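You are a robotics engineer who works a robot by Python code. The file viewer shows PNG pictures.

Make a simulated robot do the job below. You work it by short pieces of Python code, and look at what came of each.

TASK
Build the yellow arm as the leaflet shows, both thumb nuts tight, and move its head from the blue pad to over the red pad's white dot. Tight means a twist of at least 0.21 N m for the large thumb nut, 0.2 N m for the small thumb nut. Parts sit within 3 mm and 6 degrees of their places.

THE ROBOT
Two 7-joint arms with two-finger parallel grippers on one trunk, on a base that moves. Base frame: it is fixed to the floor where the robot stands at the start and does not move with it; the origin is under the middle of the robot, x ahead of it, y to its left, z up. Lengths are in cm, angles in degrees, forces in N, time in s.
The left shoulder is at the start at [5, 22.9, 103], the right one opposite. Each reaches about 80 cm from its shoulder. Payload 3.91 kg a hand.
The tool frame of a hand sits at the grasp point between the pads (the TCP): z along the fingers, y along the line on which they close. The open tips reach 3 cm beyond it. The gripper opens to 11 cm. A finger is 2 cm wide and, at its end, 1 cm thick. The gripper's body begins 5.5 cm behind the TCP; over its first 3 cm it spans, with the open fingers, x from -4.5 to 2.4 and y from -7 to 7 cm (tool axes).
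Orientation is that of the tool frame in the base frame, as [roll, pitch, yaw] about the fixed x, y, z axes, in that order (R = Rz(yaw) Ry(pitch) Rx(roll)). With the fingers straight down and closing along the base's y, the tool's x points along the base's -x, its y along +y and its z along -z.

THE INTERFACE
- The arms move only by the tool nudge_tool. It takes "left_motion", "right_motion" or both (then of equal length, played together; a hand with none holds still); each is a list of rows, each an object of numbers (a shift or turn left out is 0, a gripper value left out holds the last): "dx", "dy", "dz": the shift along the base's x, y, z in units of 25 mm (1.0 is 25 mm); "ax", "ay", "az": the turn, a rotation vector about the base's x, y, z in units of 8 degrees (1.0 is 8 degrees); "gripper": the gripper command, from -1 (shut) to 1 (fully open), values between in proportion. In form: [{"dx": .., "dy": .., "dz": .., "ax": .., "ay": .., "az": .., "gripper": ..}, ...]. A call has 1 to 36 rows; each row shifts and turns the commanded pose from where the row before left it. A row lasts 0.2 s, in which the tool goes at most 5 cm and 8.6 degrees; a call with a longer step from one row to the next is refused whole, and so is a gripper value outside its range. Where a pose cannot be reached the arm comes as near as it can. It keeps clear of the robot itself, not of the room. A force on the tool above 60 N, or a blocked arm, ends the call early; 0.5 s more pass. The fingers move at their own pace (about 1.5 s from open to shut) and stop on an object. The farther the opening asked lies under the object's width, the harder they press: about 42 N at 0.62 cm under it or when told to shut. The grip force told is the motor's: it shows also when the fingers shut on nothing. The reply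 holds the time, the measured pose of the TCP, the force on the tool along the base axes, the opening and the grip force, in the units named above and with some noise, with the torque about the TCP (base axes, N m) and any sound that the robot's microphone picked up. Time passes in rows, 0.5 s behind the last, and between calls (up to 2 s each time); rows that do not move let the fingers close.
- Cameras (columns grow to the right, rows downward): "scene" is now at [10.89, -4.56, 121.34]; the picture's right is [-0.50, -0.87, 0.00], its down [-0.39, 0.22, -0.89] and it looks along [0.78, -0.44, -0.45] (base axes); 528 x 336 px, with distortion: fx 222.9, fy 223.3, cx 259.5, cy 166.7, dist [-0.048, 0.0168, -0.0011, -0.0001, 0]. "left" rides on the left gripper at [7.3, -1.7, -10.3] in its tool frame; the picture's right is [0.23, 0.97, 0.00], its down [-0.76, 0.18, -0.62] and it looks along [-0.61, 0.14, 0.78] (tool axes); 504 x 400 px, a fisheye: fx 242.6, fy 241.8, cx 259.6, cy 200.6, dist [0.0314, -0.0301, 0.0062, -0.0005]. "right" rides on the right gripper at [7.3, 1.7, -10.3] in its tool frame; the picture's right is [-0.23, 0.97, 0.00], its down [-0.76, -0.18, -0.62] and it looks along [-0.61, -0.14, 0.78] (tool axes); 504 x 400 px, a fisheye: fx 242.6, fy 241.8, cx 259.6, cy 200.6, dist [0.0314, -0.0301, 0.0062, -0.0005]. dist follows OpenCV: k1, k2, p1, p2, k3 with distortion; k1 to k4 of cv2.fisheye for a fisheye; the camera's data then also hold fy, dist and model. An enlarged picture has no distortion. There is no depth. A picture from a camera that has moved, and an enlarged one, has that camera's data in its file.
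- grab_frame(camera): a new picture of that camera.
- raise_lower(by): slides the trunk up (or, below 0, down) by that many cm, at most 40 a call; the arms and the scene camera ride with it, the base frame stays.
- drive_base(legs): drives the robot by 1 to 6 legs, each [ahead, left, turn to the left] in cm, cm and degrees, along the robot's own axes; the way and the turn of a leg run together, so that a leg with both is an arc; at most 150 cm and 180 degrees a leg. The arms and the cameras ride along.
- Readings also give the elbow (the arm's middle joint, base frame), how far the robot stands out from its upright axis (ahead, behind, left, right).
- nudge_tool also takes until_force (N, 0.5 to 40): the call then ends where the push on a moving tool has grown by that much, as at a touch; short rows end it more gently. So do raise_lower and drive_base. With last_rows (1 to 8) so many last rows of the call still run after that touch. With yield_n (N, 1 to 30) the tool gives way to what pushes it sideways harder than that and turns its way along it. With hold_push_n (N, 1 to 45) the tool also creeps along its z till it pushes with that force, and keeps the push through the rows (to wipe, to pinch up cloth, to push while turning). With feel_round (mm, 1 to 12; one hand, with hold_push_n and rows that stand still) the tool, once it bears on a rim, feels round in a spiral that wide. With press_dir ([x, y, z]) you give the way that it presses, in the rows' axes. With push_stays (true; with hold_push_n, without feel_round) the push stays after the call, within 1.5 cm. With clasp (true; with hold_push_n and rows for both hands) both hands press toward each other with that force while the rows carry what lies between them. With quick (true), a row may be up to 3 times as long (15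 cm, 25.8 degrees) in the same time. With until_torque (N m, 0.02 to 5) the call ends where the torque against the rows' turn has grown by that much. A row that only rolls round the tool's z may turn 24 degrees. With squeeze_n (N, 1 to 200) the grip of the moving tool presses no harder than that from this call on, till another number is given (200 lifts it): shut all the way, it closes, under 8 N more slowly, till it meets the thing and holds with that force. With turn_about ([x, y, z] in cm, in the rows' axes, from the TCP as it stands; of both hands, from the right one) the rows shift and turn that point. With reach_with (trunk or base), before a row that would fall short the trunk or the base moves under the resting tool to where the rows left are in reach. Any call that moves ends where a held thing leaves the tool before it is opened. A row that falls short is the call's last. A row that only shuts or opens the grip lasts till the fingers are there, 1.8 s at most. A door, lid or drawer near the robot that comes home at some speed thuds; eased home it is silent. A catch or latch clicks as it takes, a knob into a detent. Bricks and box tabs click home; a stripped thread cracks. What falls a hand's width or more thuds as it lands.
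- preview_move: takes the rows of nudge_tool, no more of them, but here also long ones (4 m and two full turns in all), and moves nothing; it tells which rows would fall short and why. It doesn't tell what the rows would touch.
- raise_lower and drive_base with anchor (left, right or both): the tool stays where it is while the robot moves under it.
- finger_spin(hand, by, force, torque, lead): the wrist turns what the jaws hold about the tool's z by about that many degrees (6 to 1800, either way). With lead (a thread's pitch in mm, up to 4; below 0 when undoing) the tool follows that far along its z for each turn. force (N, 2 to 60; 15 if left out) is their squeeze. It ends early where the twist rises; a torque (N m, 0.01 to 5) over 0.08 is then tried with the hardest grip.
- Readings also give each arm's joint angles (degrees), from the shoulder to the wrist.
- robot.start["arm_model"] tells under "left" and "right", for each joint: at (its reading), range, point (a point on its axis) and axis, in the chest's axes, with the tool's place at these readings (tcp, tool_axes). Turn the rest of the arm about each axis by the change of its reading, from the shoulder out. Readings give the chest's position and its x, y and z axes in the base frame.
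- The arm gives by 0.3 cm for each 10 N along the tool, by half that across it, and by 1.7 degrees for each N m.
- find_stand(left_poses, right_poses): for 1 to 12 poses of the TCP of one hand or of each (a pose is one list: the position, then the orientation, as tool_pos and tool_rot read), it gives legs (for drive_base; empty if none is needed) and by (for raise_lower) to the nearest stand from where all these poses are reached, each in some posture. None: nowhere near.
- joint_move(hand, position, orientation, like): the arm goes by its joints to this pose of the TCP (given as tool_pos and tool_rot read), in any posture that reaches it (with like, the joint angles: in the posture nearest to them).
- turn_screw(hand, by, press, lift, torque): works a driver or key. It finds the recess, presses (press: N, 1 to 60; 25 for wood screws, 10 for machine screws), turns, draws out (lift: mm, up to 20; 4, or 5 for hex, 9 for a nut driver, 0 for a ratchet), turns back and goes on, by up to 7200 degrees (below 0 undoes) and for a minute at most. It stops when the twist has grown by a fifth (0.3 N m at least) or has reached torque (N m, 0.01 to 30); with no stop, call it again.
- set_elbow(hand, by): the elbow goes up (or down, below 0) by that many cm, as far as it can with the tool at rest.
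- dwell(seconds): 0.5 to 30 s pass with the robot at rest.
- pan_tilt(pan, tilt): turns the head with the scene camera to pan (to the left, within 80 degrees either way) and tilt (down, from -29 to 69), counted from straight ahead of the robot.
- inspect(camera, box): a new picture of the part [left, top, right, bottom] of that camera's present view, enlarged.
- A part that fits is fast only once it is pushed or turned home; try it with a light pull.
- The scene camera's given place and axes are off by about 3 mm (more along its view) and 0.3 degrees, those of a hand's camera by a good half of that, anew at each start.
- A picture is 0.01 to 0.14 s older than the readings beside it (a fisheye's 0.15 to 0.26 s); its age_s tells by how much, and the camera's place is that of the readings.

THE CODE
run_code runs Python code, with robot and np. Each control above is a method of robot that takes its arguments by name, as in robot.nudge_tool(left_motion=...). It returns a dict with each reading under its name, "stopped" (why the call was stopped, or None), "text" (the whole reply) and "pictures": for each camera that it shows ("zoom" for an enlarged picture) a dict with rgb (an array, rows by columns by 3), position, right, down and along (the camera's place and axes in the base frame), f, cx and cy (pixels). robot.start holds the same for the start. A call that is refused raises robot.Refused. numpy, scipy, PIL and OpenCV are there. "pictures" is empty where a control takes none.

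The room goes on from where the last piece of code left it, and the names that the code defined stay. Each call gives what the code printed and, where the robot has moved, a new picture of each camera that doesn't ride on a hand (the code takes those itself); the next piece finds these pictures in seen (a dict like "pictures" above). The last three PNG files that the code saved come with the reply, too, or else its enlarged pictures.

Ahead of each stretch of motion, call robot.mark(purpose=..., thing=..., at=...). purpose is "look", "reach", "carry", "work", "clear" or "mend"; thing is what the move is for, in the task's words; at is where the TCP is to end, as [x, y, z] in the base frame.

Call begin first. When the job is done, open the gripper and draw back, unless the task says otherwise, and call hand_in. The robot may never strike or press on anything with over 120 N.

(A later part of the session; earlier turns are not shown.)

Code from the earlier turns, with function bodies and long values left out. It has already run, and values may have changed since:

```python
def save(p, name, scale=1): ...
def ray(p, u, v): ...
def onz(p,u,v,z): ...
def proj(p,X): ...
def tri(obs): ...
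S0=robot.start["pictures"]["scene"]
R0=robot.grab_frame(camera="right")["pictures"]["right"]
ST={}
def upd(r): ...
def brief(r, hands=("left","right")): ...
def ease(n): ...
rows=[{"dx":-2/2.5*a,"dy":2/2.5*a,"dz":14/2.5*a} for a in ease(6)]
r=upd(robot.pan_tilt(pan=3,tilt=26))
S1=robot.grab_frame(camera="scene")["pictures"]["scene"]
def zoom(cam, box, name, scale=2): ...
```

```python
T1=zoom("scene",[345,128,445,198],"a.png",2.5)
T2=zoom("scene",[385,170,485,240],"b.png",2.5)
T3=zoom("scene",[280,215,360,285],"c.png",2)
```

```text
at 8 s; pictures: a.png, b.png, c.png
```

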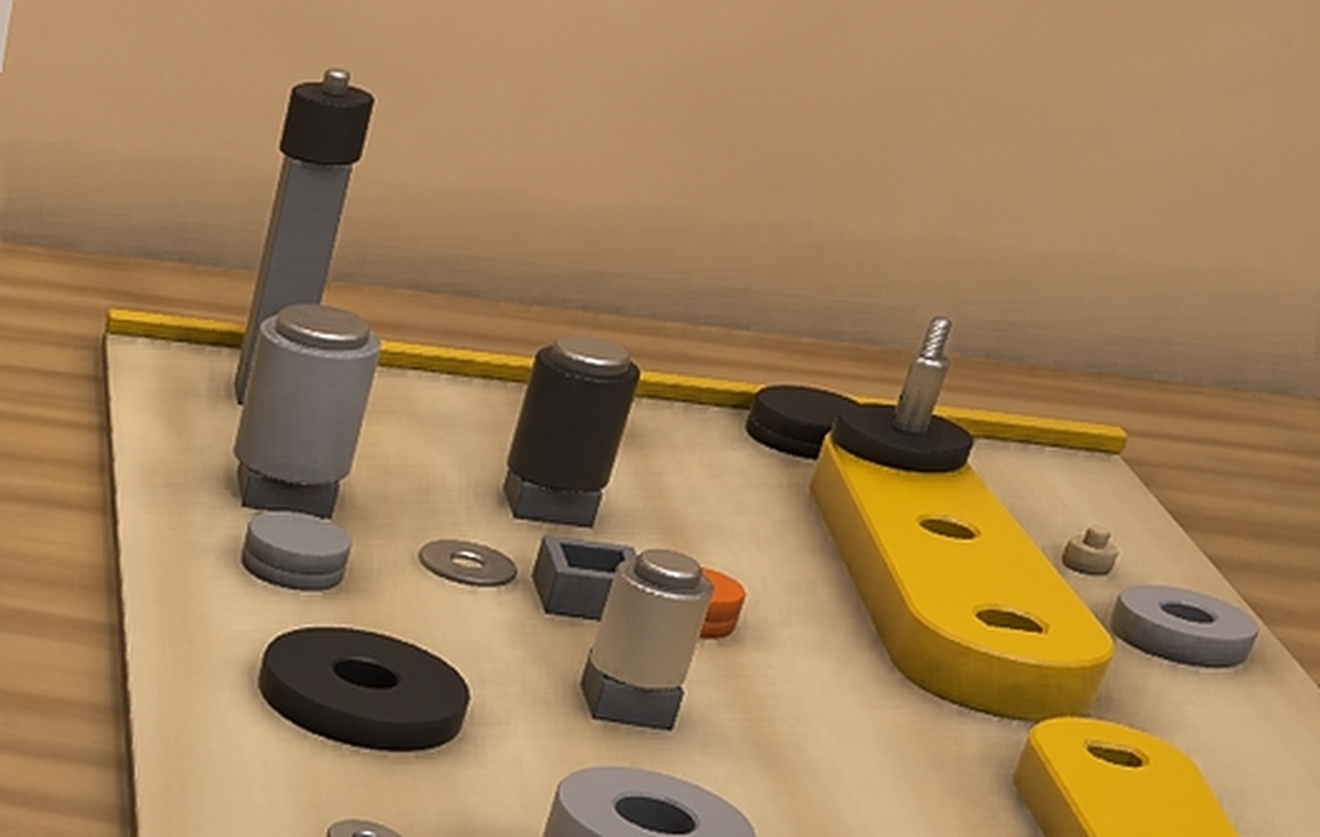

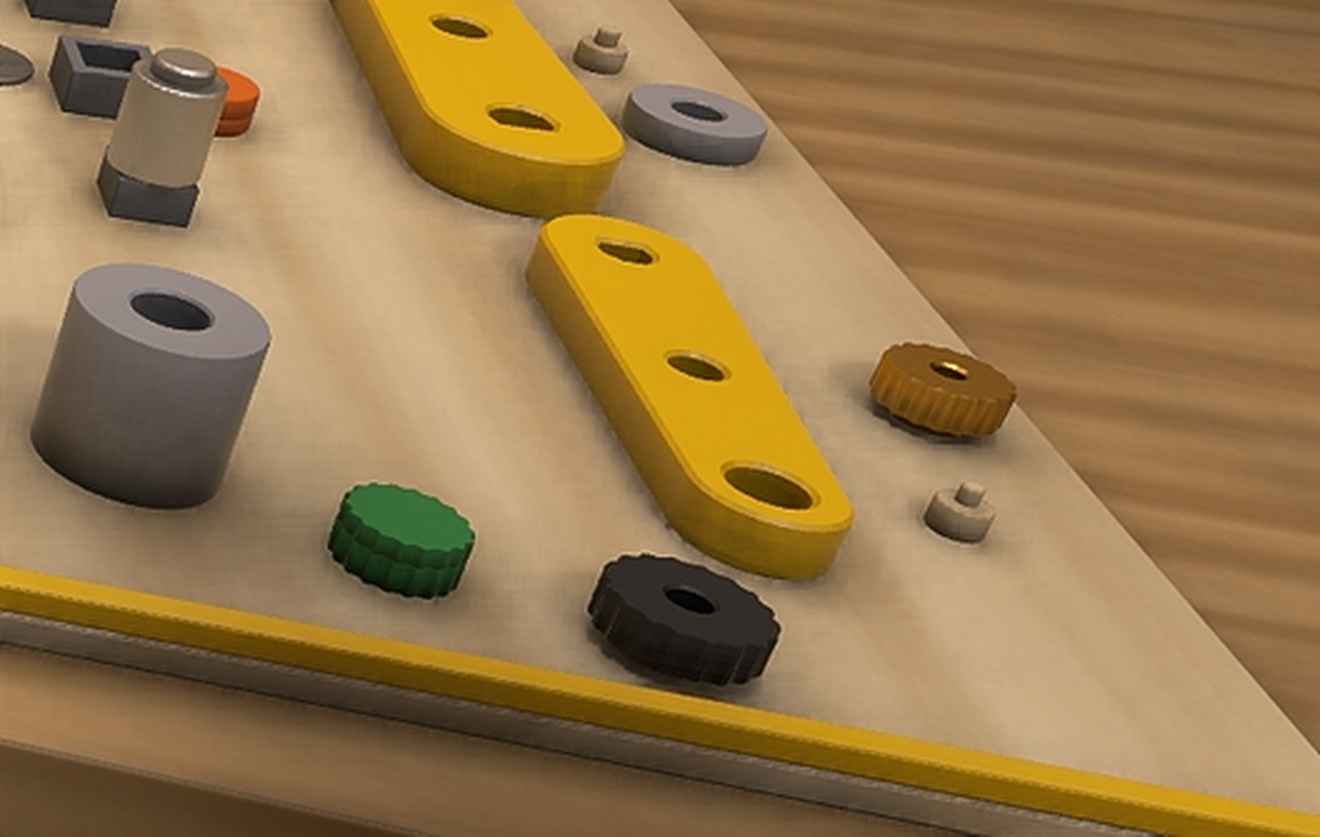

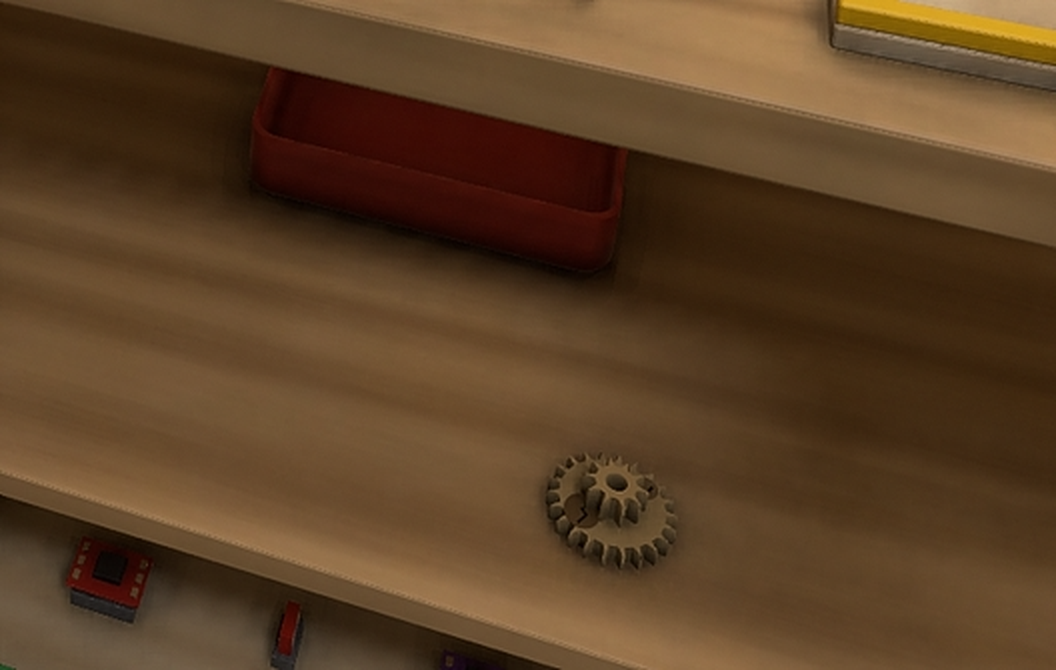

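```python
print("shelf front edge", onz(S1,374/2,382/2,82), onz(S1,1050/2,520/2,82), onz(S0,785/2,378/2,82))
robot.mark(purpose="look", thing="the arm's base plate", at=[36,-24,92])
d=np.array([36,-24,92])-np.array(ST["right_tool_pos"])
rows=[{"dx":d[0]/2.5*a,"dy":d[1]/2.5*a,"dz":d[2]/2.5*a} for a in ease(8)]
print(robot.preview_move(right_motion=rows)["text"])
r=upd(robot.nudge_tool(right_motion=rows)); brief(r)
r=upd(robot.pan_tilt(pan=-80,tilt=22))
S2=robot.grab_frame(camera="scene")["pictures"]["scene"]
save(S2,"scene.png",2)
```

```text
shelf front edge [73.54 27.87 82.  ] [ 49.01 -56.49  82.  ] [ 42.71 -73.8   82.  ]
every row is in reach
t 9.9 stopped: None
  left [39.37, -1.12, 118.27] [-179.9, 0.1, -179.9] F [-0.6, -0.4, -0.5] M [0.02, 0.01, -0.01] w 11.01 g 0.0
     j [137.6, 4.4, -94.8, 62.7, -46.0, 109.6, -115.6] elb [26.01, 23.41, 126.13]
  right [35.84, -24.04, 91.8] [-179.8, -0.1, -180.0] F [0.2, -0.1, -0.5] M [-0.01, -0.01, -0.04] w 11.0 g 0.1
     j [-27.4, 134.4, 31.2, 124.6, -58.7, 66.2, -129.6] elb [17.04, -43.91, 122.25]
  >> right joints allow a turn about the tool's z of: [310.0, -50.0]
at 12 s; pictures: scene, scene.png
```

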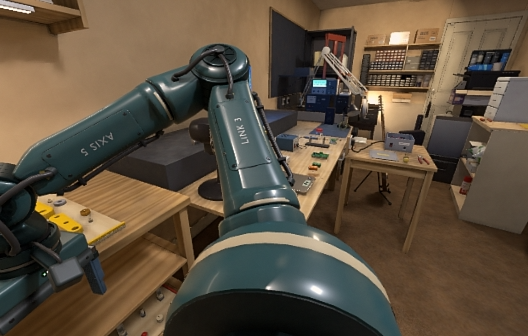

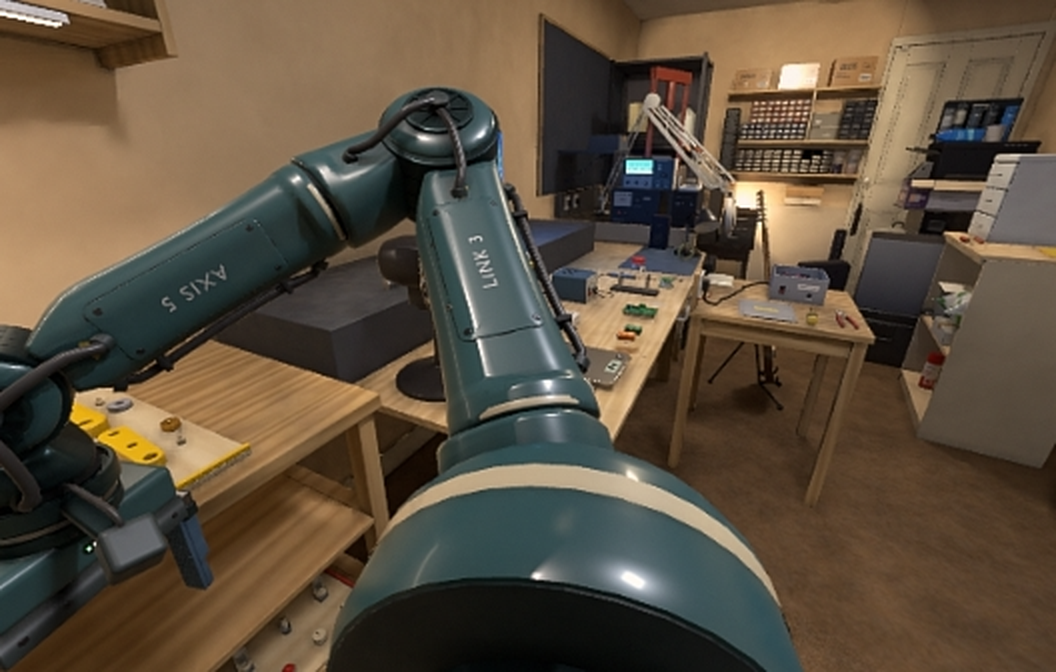

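```python
_=zoom("scene",[265,115,365,200],"a.png",2.5)
_=zoom("scene",[430,60,528,240],"b.png",2.5)
```

```text
at 12 s; pictures: a.png, b.png
```

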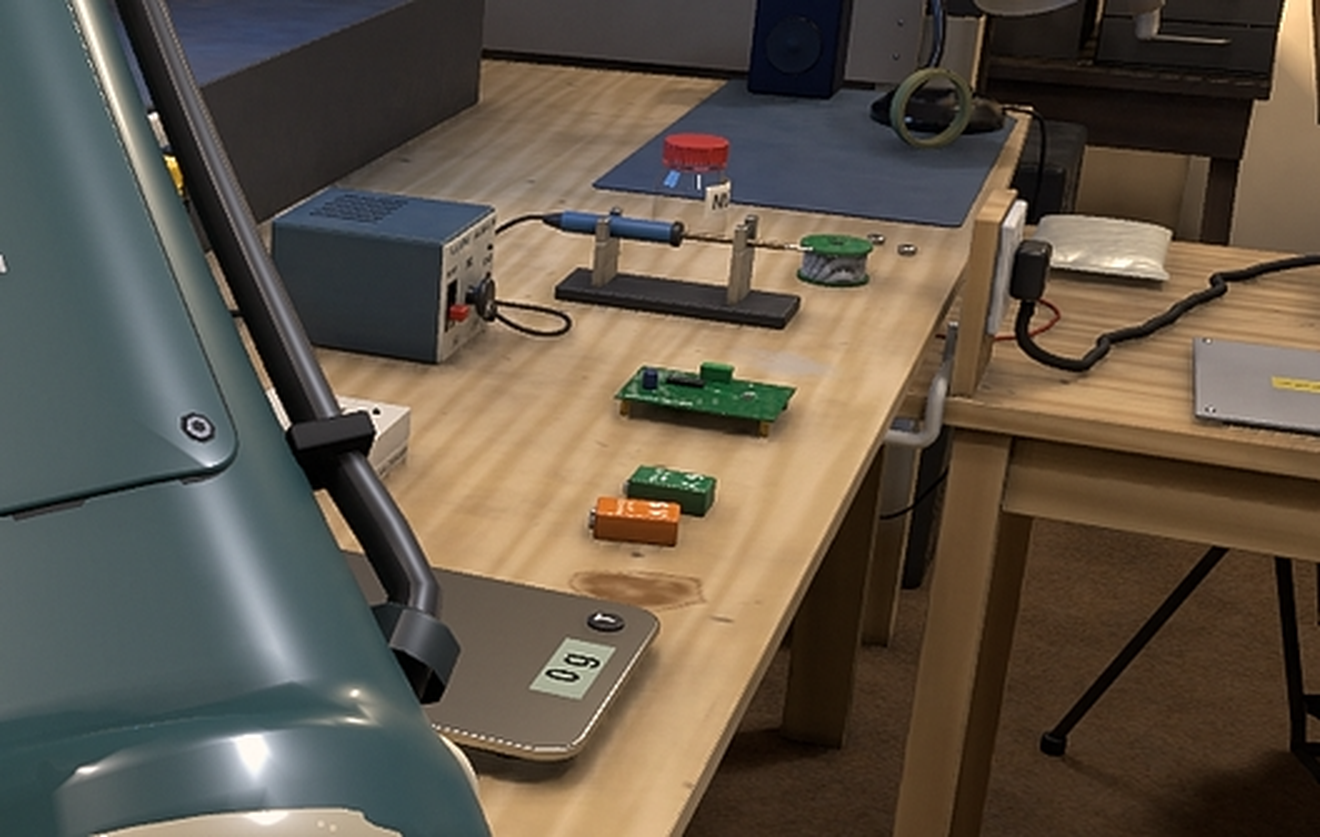

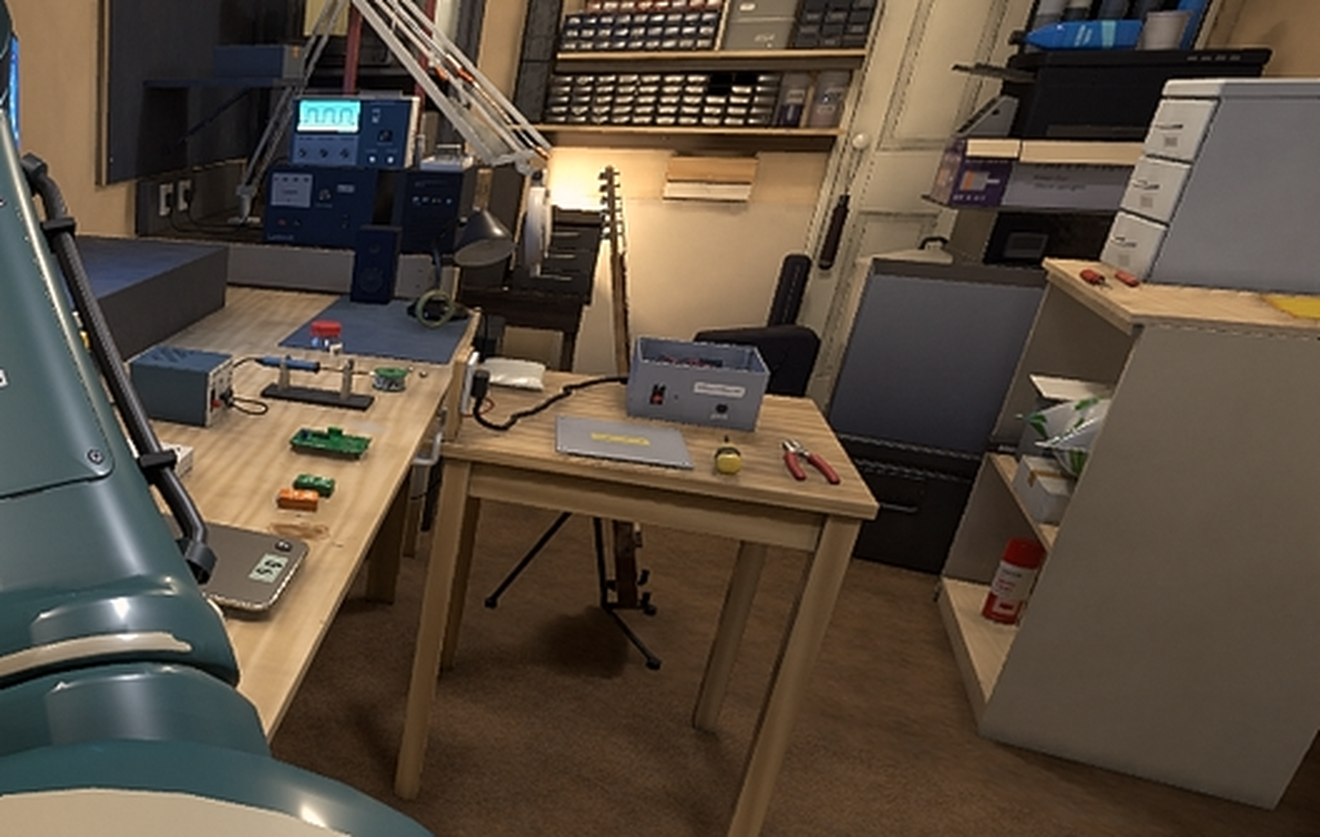

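```python
print("desk corner", onz(R0,158/2,30/2,75), onz(R0,235/2,415/2,75))
print(ST["stands out"])
robot.mark(purpose="look", thing="the arm's base plate", at=[-24,-36,92])
r=upd(robot.drive_base(legs=[[0,0,-90]])); brief(r); print(ST["robot x, y, heading"])
S3=robot.grab_frame(camera="scene")["pictures"]["scene"]
save(S3,"scene.png",2)
```

```text
desk corner [  2.16 -67.35  75.  ] [ 44.66 -80.21  75.  ]
[44.0, 29.5, 29.7, 51.6]
t 16.0 stopped: None
  left [-1.26, -39.38, 118.21] [180.0, -0.1, 90.0] F [0.0, 0.2, -0.2] M [0.01, 0.02, -0.01] w 11.01 g 0.1
     j [137.6, 4.3, -94.8, 62.7, -46.0, 109.7, -115.6] elb [23.35, -25.74, 125.94]
  right [-24.09, -35.95, 91.99] [180.0, 0.0, 89.9] F [0.3, 0.0, 0.2] M [-0.01, 0.0, 0.03] w 11.0 g 0.0
     j [-27.4, 134.4, 31.3, 124.5, -58.7, 66.1, -129.6] elb [-44.46, -16.95, 122.32]
[-0.0, 0.29, -90.1]
at 16 s; pictures: scene, scene.png
```

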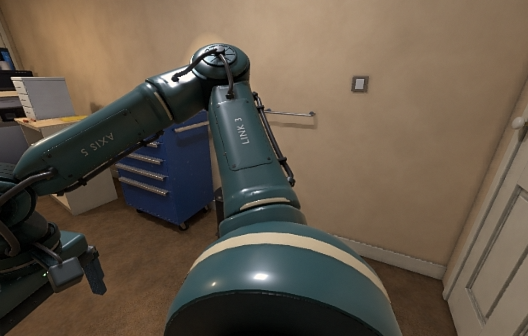

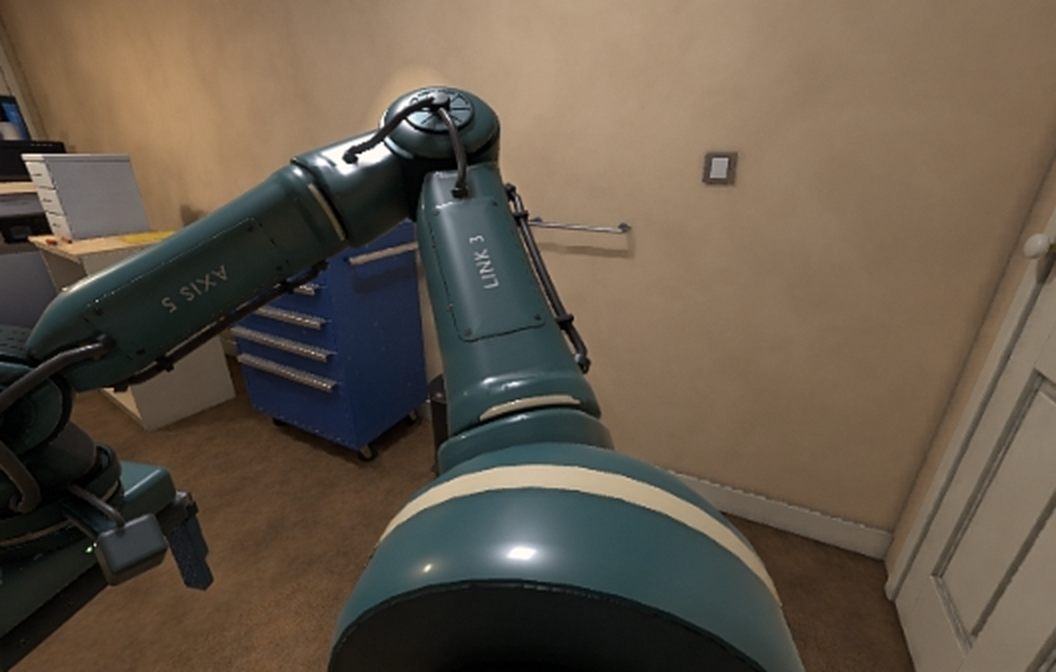

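```python
r=upd(robot.pan_tilt(pan=-15,tilt=22))
S4=robot.grab_frame(camera="scene")["pictures"]["scene"]
save(S4,"scene.png",2)
```

```text
at 18 s; pictures: scene, scene.png
```

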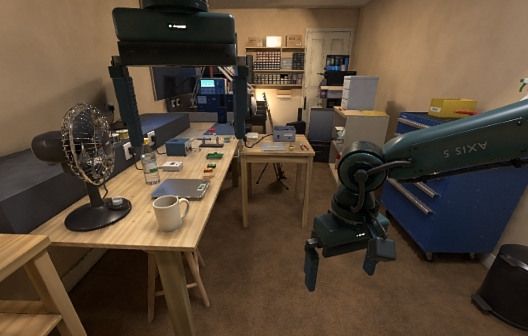

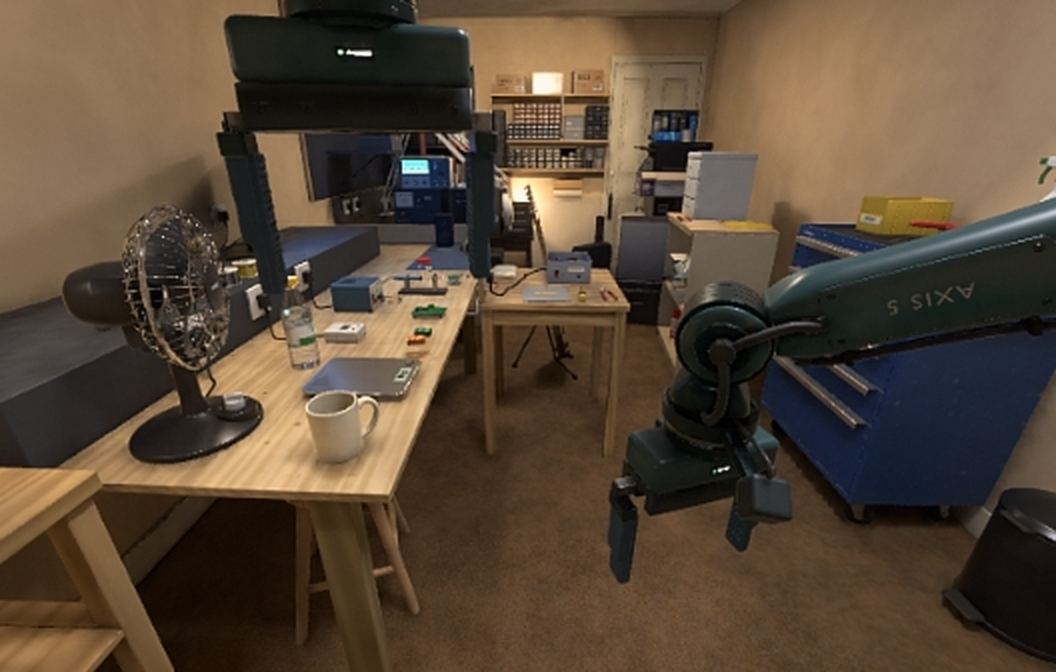

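```python
_=zoom("scene",[390,75,528,160],"a.png",2.5)
_=zoom("scene",[90,105,200,175],"b.png",2.5)
_=zoom("scene",[320,70,410,130],"c.png",2)
```

```text
at 18 s; pictures: a.png, b.png, c.png
```

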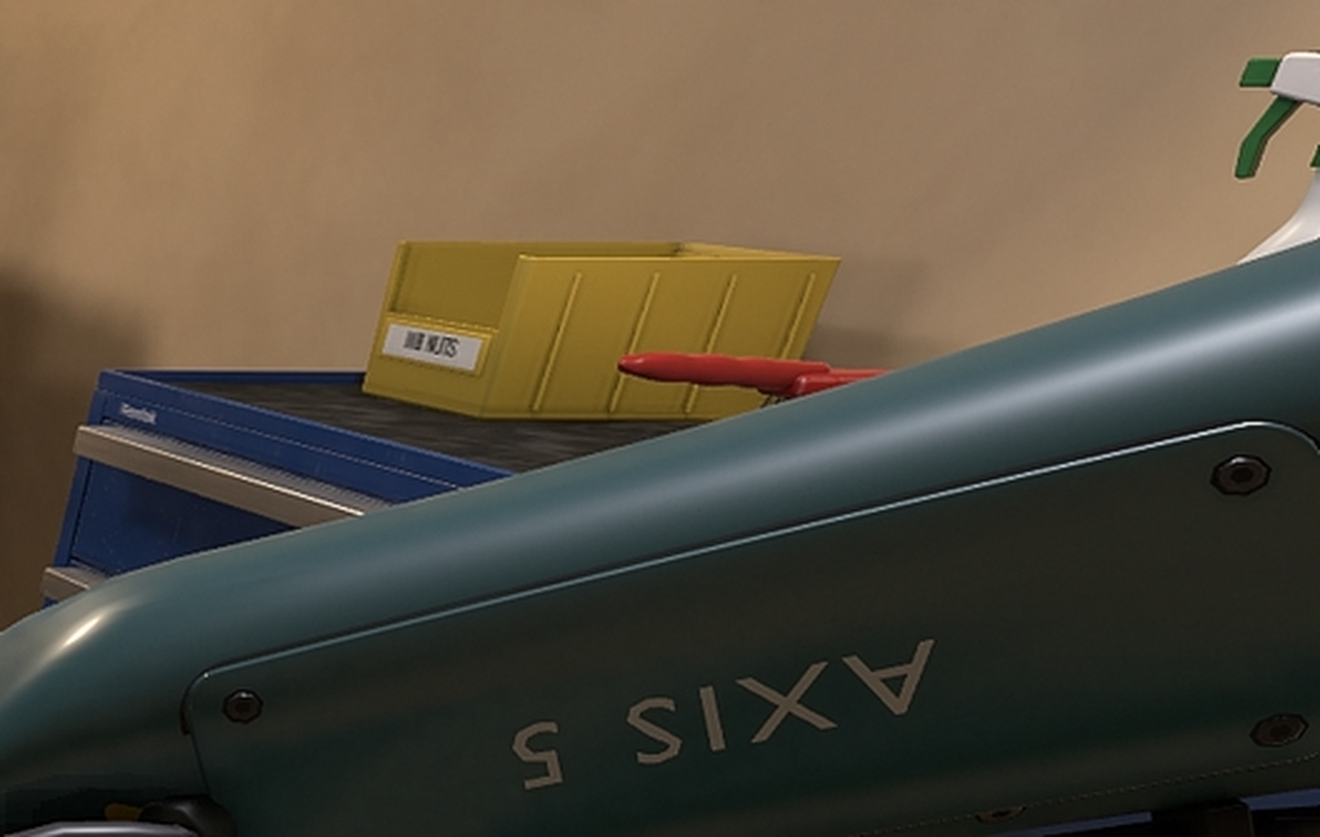

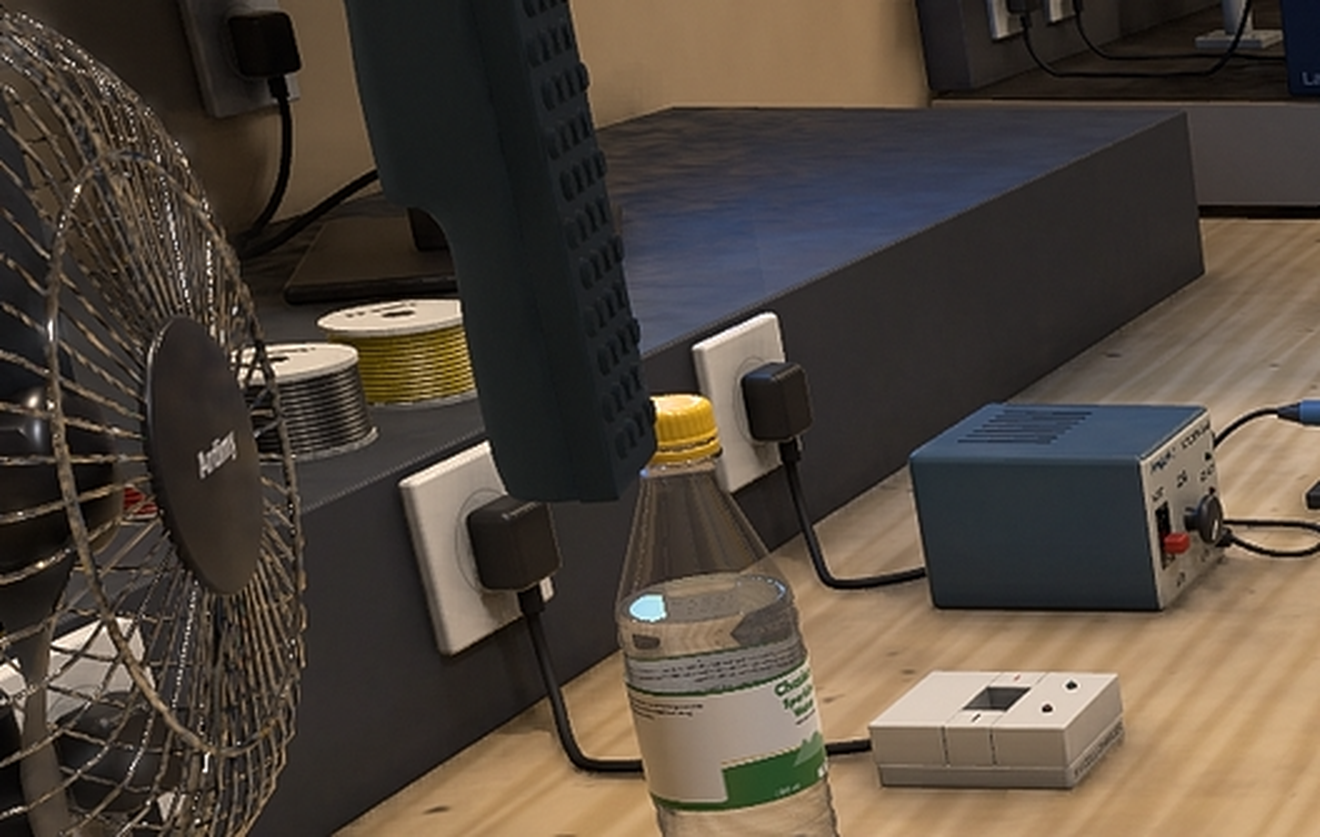

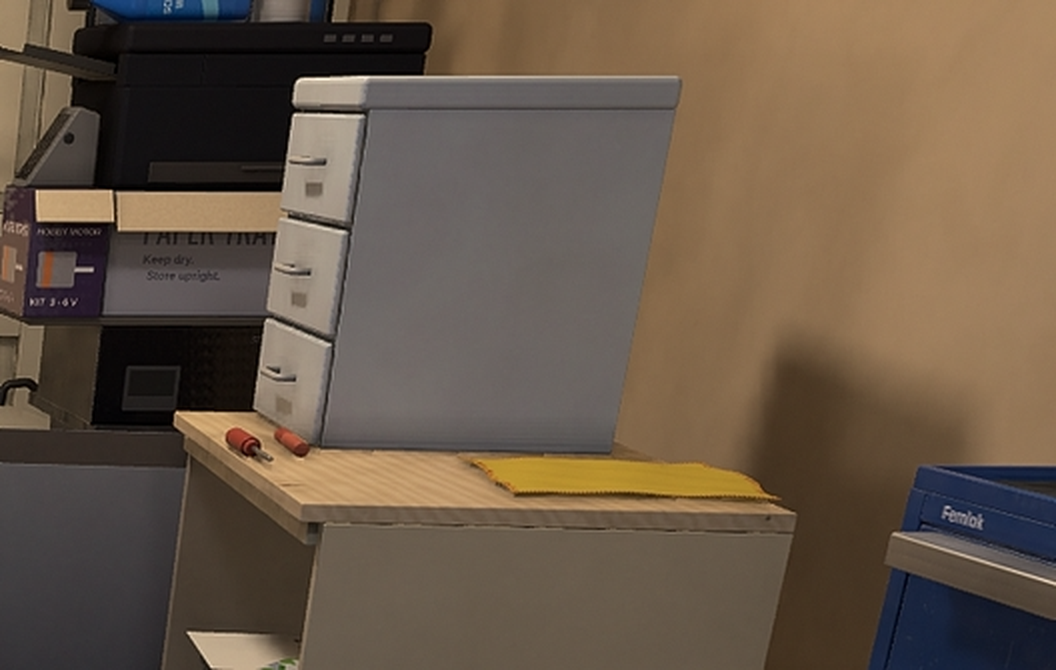

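```python
_=zoom("scene",[180,70,290,150],"a.png",2.5)
_=zoom("scene",[250,20,370,110],"b.png",2.5)
_=zoom("scene",[235,100,365,200],"c.png",2.5)
```

```text
at 18 s; pictures: a.png, b.png, c.png
```

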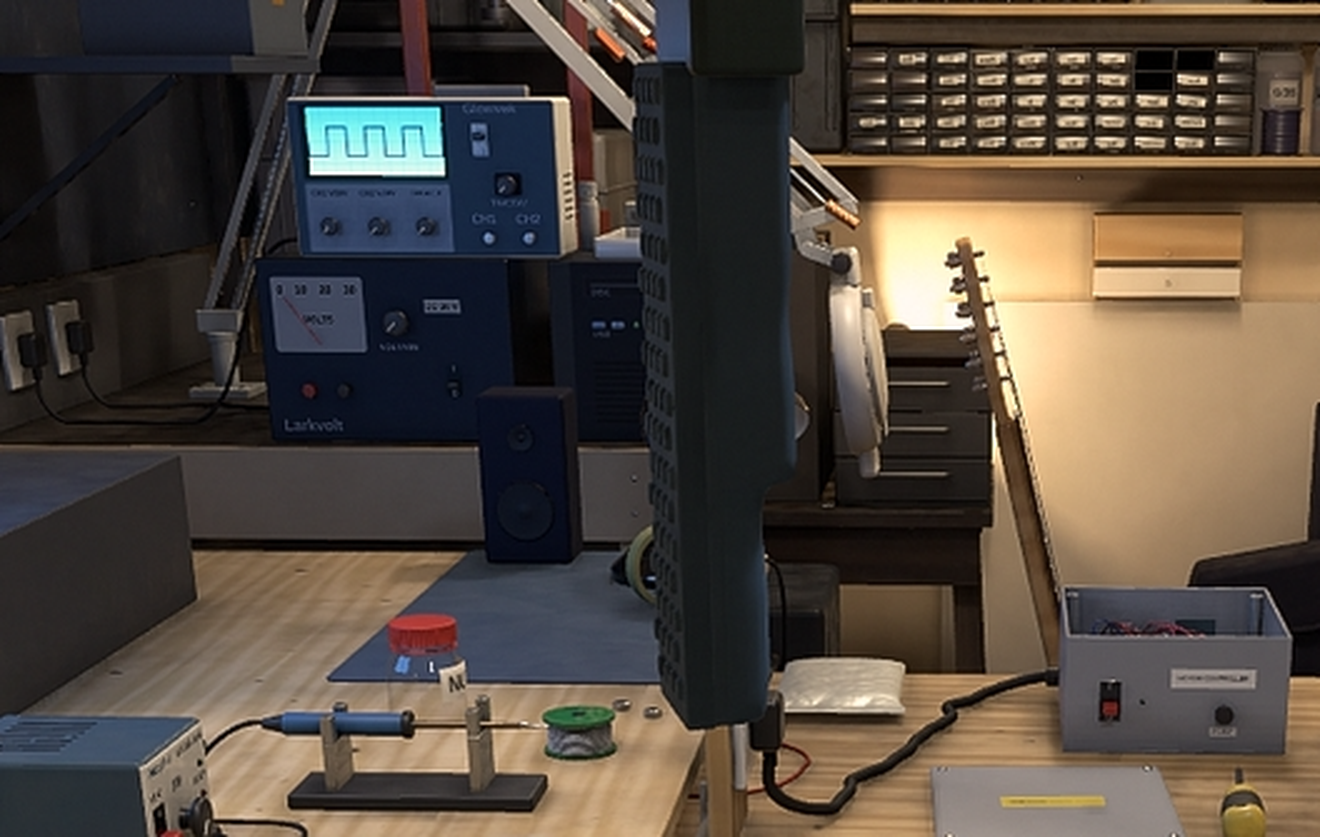

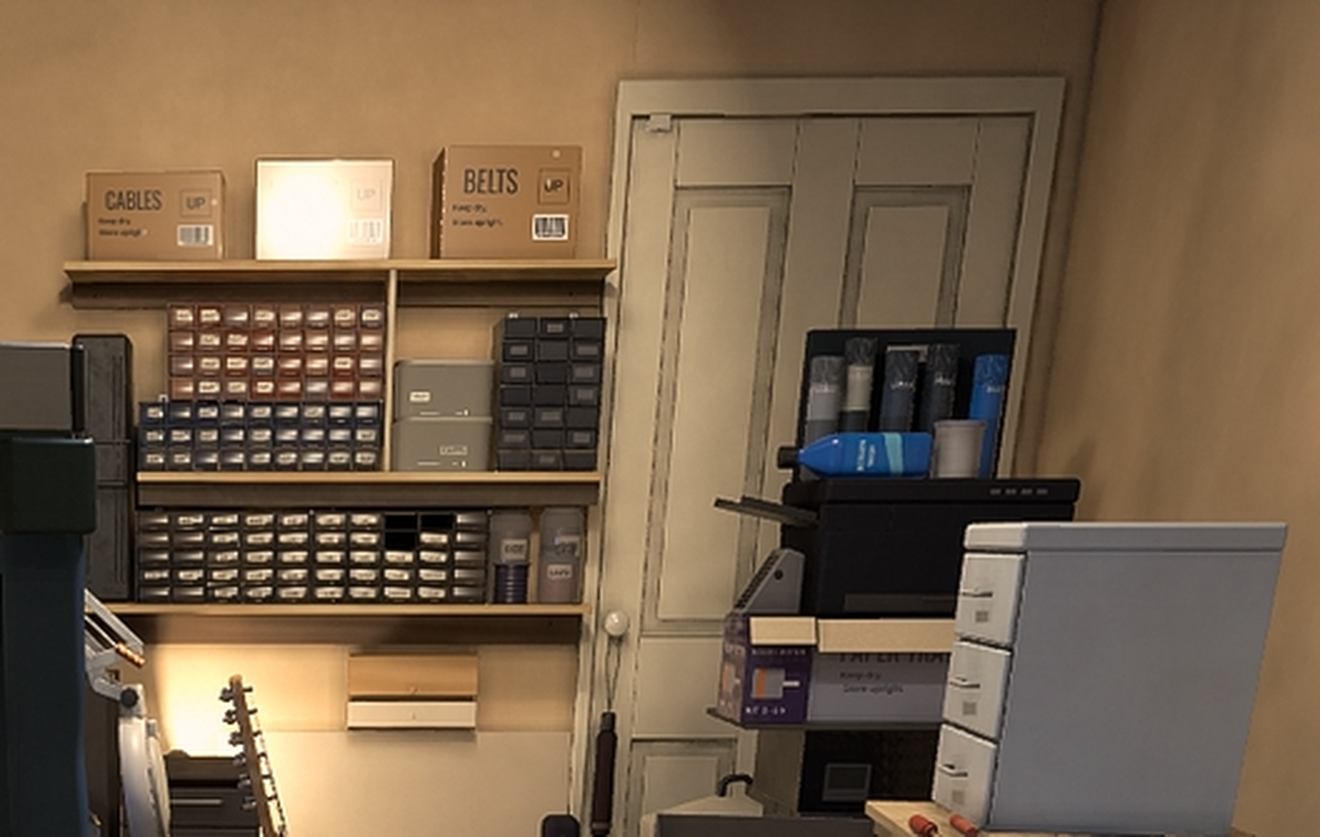

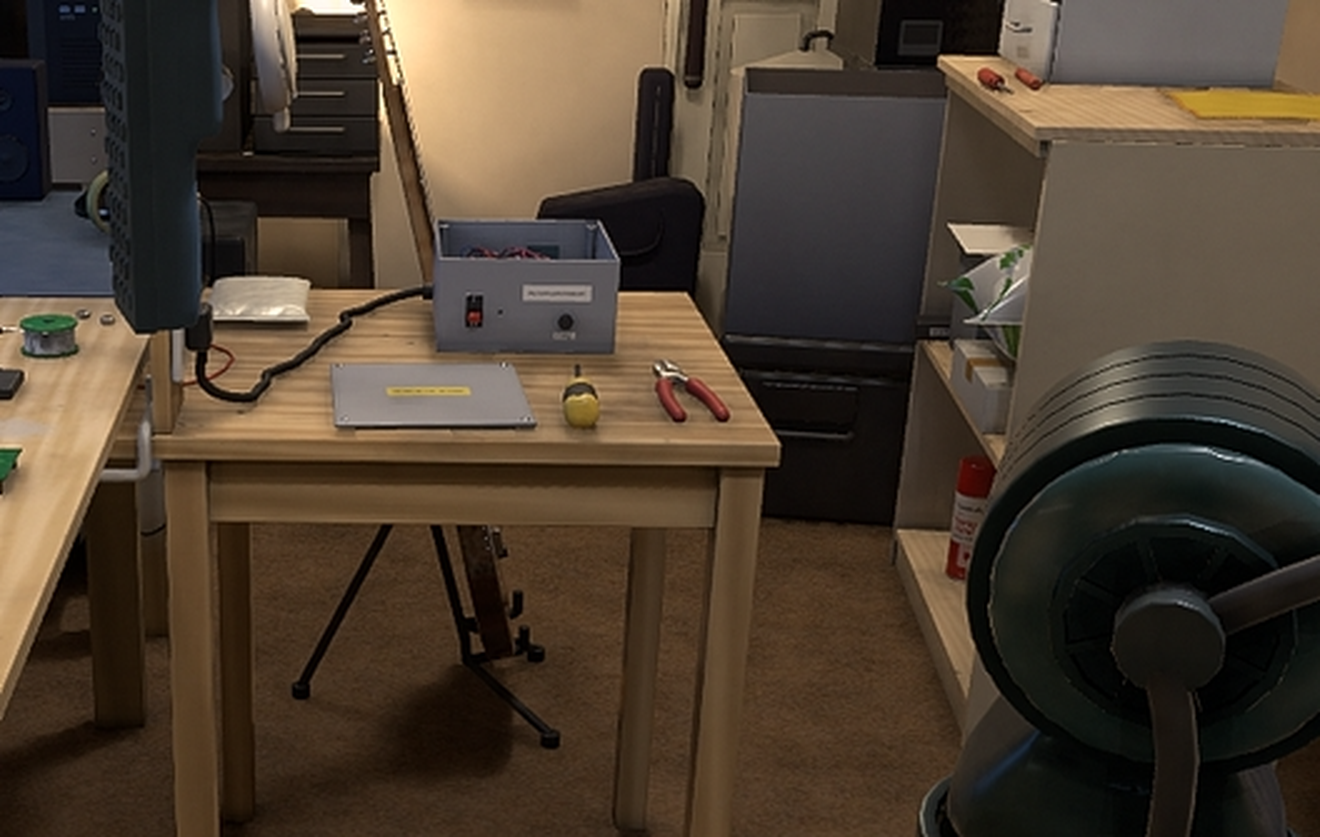

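```python
r=upd(robot.set_elbow(hand="right",by=-18)); brief(r,("right",))
r=upd(robot.pan_tilt(pan=-60,tilt=22))
S5=robot.grab_frame(camera="scene")["pictures"]["scene"]
save(S5,"scene.png",2)
```

```text
t 19.4 stopped: None
  right [-24.08, -35.96, 92.01] [-180.0, 0.0, 89.8] F [-0.1, -0.1, 0.8] M [-0.02, 0.01, 0.01] w 11.0 g 0.0
     j [-64.3, 118.0, 77.3, 124.4, -74.5, 91.6, -118.6] elb [-49.37, -19.76, 109.73]
  >> right hand out of reach, approached as far as the arm can: row 1
at 21 s; pictures: scene, scene.png
```

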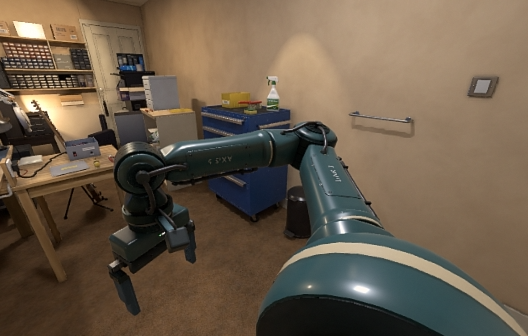

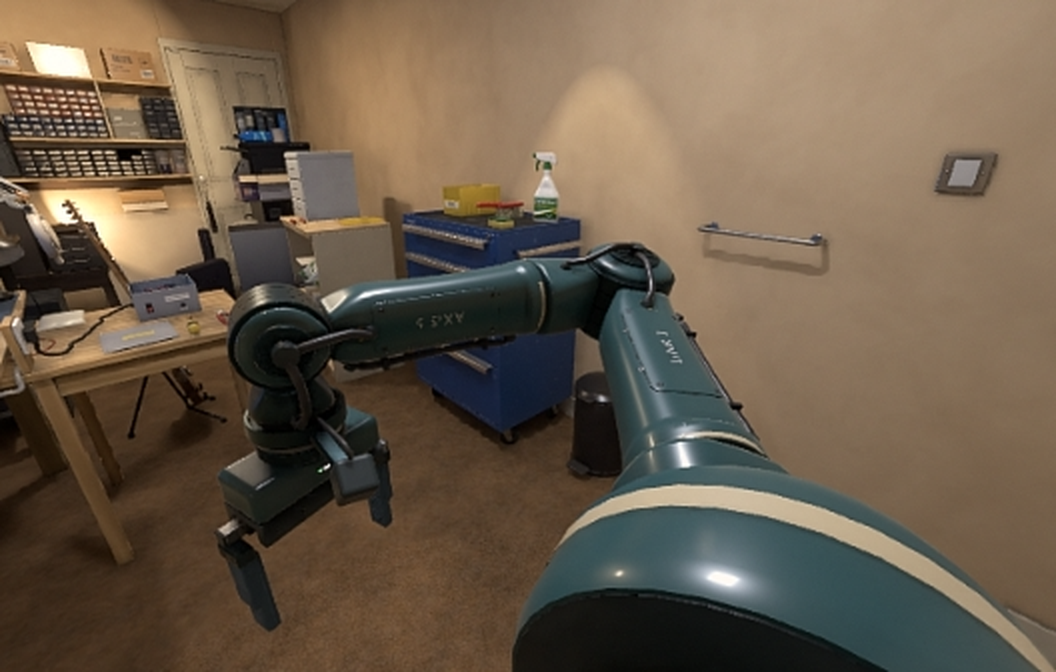

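```python
_=zoom("scene",[195,70,300,135],"a.png",2.5)
```

```text
at 21 s; pictures: a.png
```

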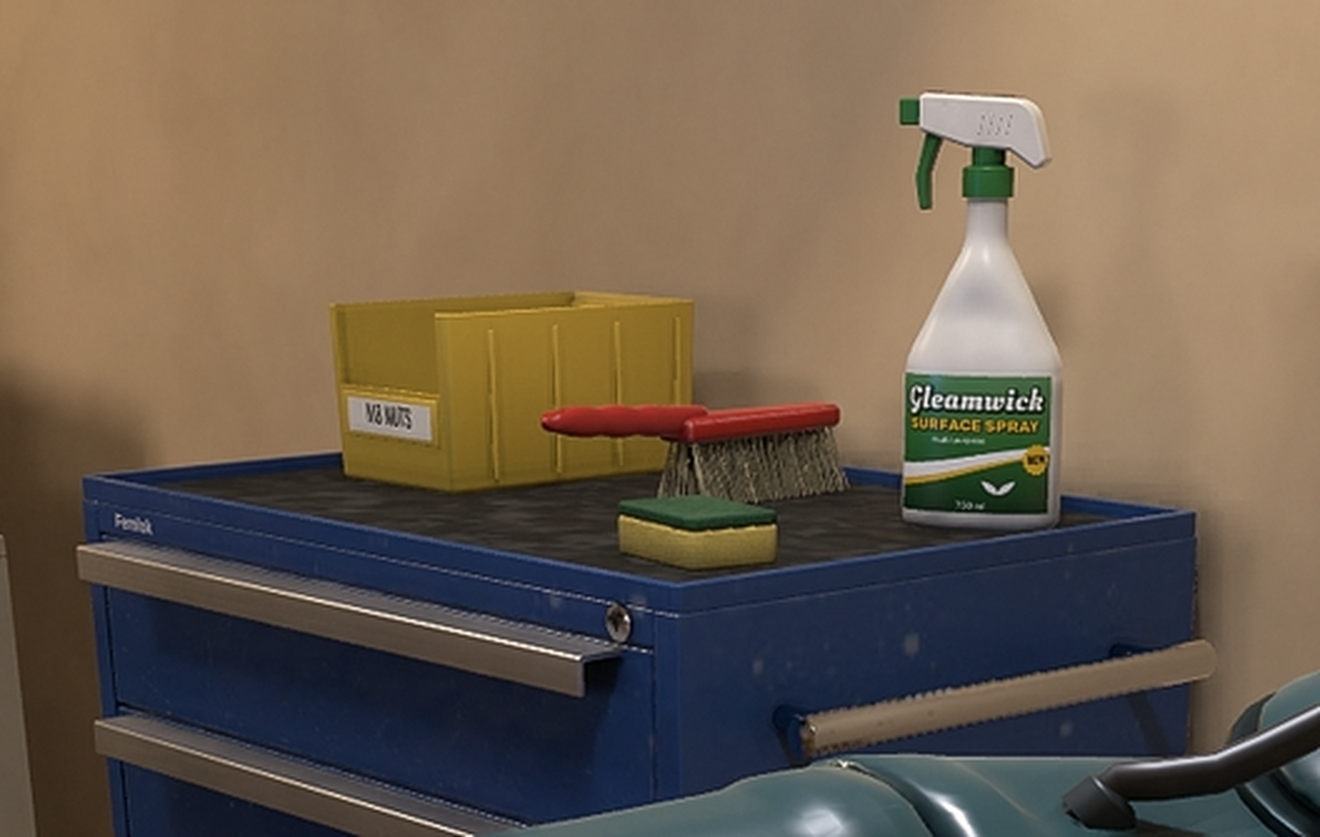

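```python
HD=-16.9
cu,su=np.cos(np.radians(HD)),np.sin(np.radians(HD))
U=np.array([cu,su,0]); V=np.array([-su,cu,0]); Zv=np.array([0,0,1.])
def W(u,v,z=0): return u*U+v*V+z*Zv
def RM(X): X=np.array(X,float); return np.array([X@U,X@V,X[2]])
def leg_to(x,y,h):
    x0,y0,h0=ST["robot x, y, heading"]; th=np.radians(h-h0); a=np.radians(h0)
    d=np.array([[np.cos(a),np.sin(a)],[-np.sin(a),np.cos(a)]])@np.array([x-x0,y-y0])
    if abs(th)>1e-3:
        Vm=np.array([[np.sin(th),-(1-np.cos(th))],[1-np.cos(th),np.sin(th)]])/th
        d=np.linalg.solve(Vm,d)
    return [float(d[0]),float(d[1]),float(h-h0)]
print("fan top", RM(tri([(S4,168/2,207/2),(S0,965/2,195/2)])[0]))
print("wall shelf", RM(tri([(S0,650/2,30/2),(S2,112/2,68/2)])[0]), RM(tri([(S0,712/2,8/2),(S2,175/2,55/2)])[0]))
print("leaflet", [RM(tri([(S0,a/2,b/2),(S1,c/2,d/2)])[0]) for a,b,c,d in [(65,228,434,204),(389,212,687,222)]], RM(onz(S1,403/2,378/2,82)), RM(onz(S1,657/2,428/2,82)))
print("tray", [RM(onz(S1,a/2,b/2,83)) for a,b in [(707,437),(998,487),(866,331),(700,312)]])
```

```text
fan top [ 69.38 -93.64 111.46]
wall shelf [137.61 -64.96 140.83] [103.29 -60.12 139.52]
leaflet [array([ 84.23,  46.82, 107.44]), array([ 86.55,   3.03, 106.89])] [65.03 44.21 82.  ] [65.7   2.82 82.  ]
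tray [array([64.56, -3.71, 83.  ]), array([ 66.11, -36.29,  83.  ]), array([111.02, -35.39,  83.  ]), array([109.67,  -2.97,  83.  ])]
at 21 s; pictures: none, as the robot has not moved
```

```python
tgt=W(18,-5)
leg=leg_to(tgt[0],tgt[1],HD); print(leg)
robot.mark(purpose="look", thing="the arm's base plate", at=list(W(18+36,-5-24,112)))
r=upd(robot.drive_base(legs=[leg])); print(ST["robot x, y, heading"], tgt, r["stopped"])
r=upd(robot.raise_lower(by=20)); brief(r)
r=upd(robot.pan_tilt(pan=5,tilt=35))
S6=robot.grab_frame(camera="scene")["pictures"]["scene"]
save(S6,"scene.png",2)
```

```text
[18.926092428007788, 7.012754767712515, 73.19999999999999]
[15.66, -10.93, -17.5] [ 15.77 -10.02   0.  ] None
t 27.5 stopped: None
  left [52.87, -23.48, 138.18] [179.9, -0.1, 162.6] F [0.0, -0.9, -0.8] M [-0.01, -0.05, -0.03] w 11.01 g 0.0
     j [137.7, 4.1, -94.6, 61.8, -46.0, 110.3, -115.9] elb [47.49, 3.76, 145.65]
  right [42.63, -44.21, 111.83] [179.9, 0.0, 162.6] F [-0.7, -0.8, 0.2] M [0.0, 0.02, -0.01] w 11.0 g 0.1
     j [-63.8, 118.1, 77.1, 124.3, -74.2, 91.7, -118.7] elb [19.69, -63.61, 129.36]
at 29 s; pictures: scene, scene.png
```

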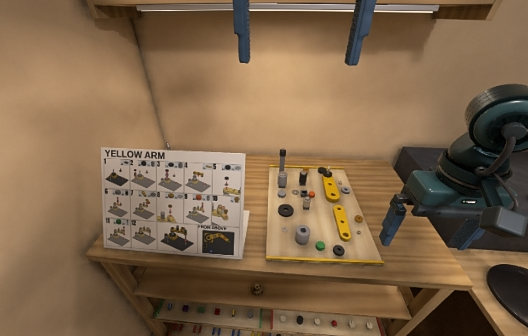

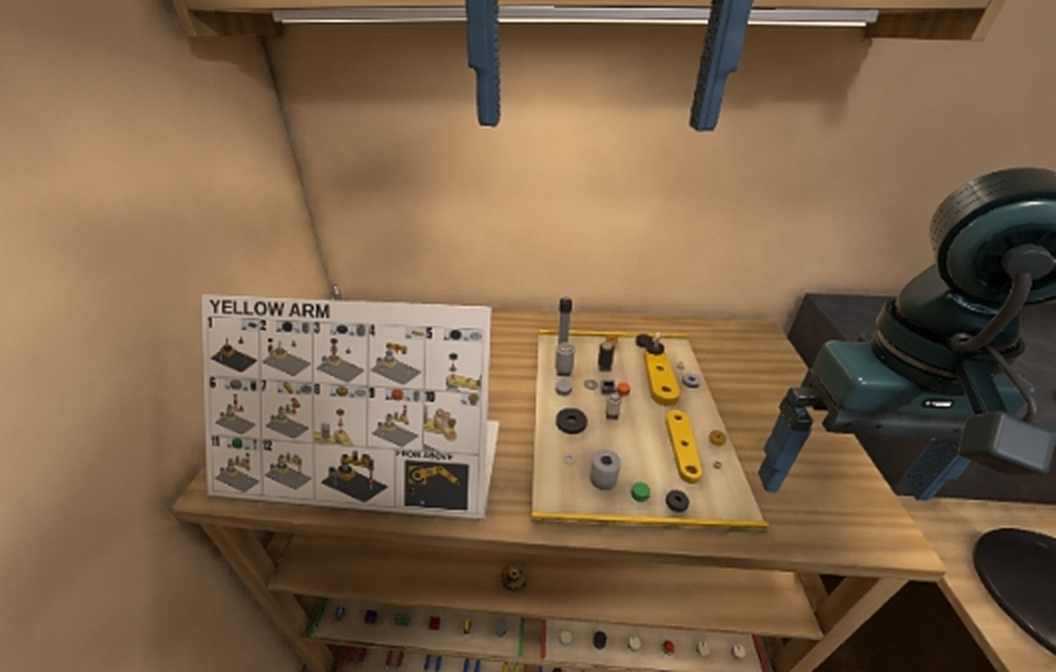

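```python
_=zoom("scene",[130,125,215,180],"a.png",2)
A6=zoom("scene",[262,142,362,212],"b.png",2.5)
_=zoom("scene",[200,140,290,270],"c.png",2.5)
```

```text
at 29 s; pictures: a.png, b.png, c.png
```

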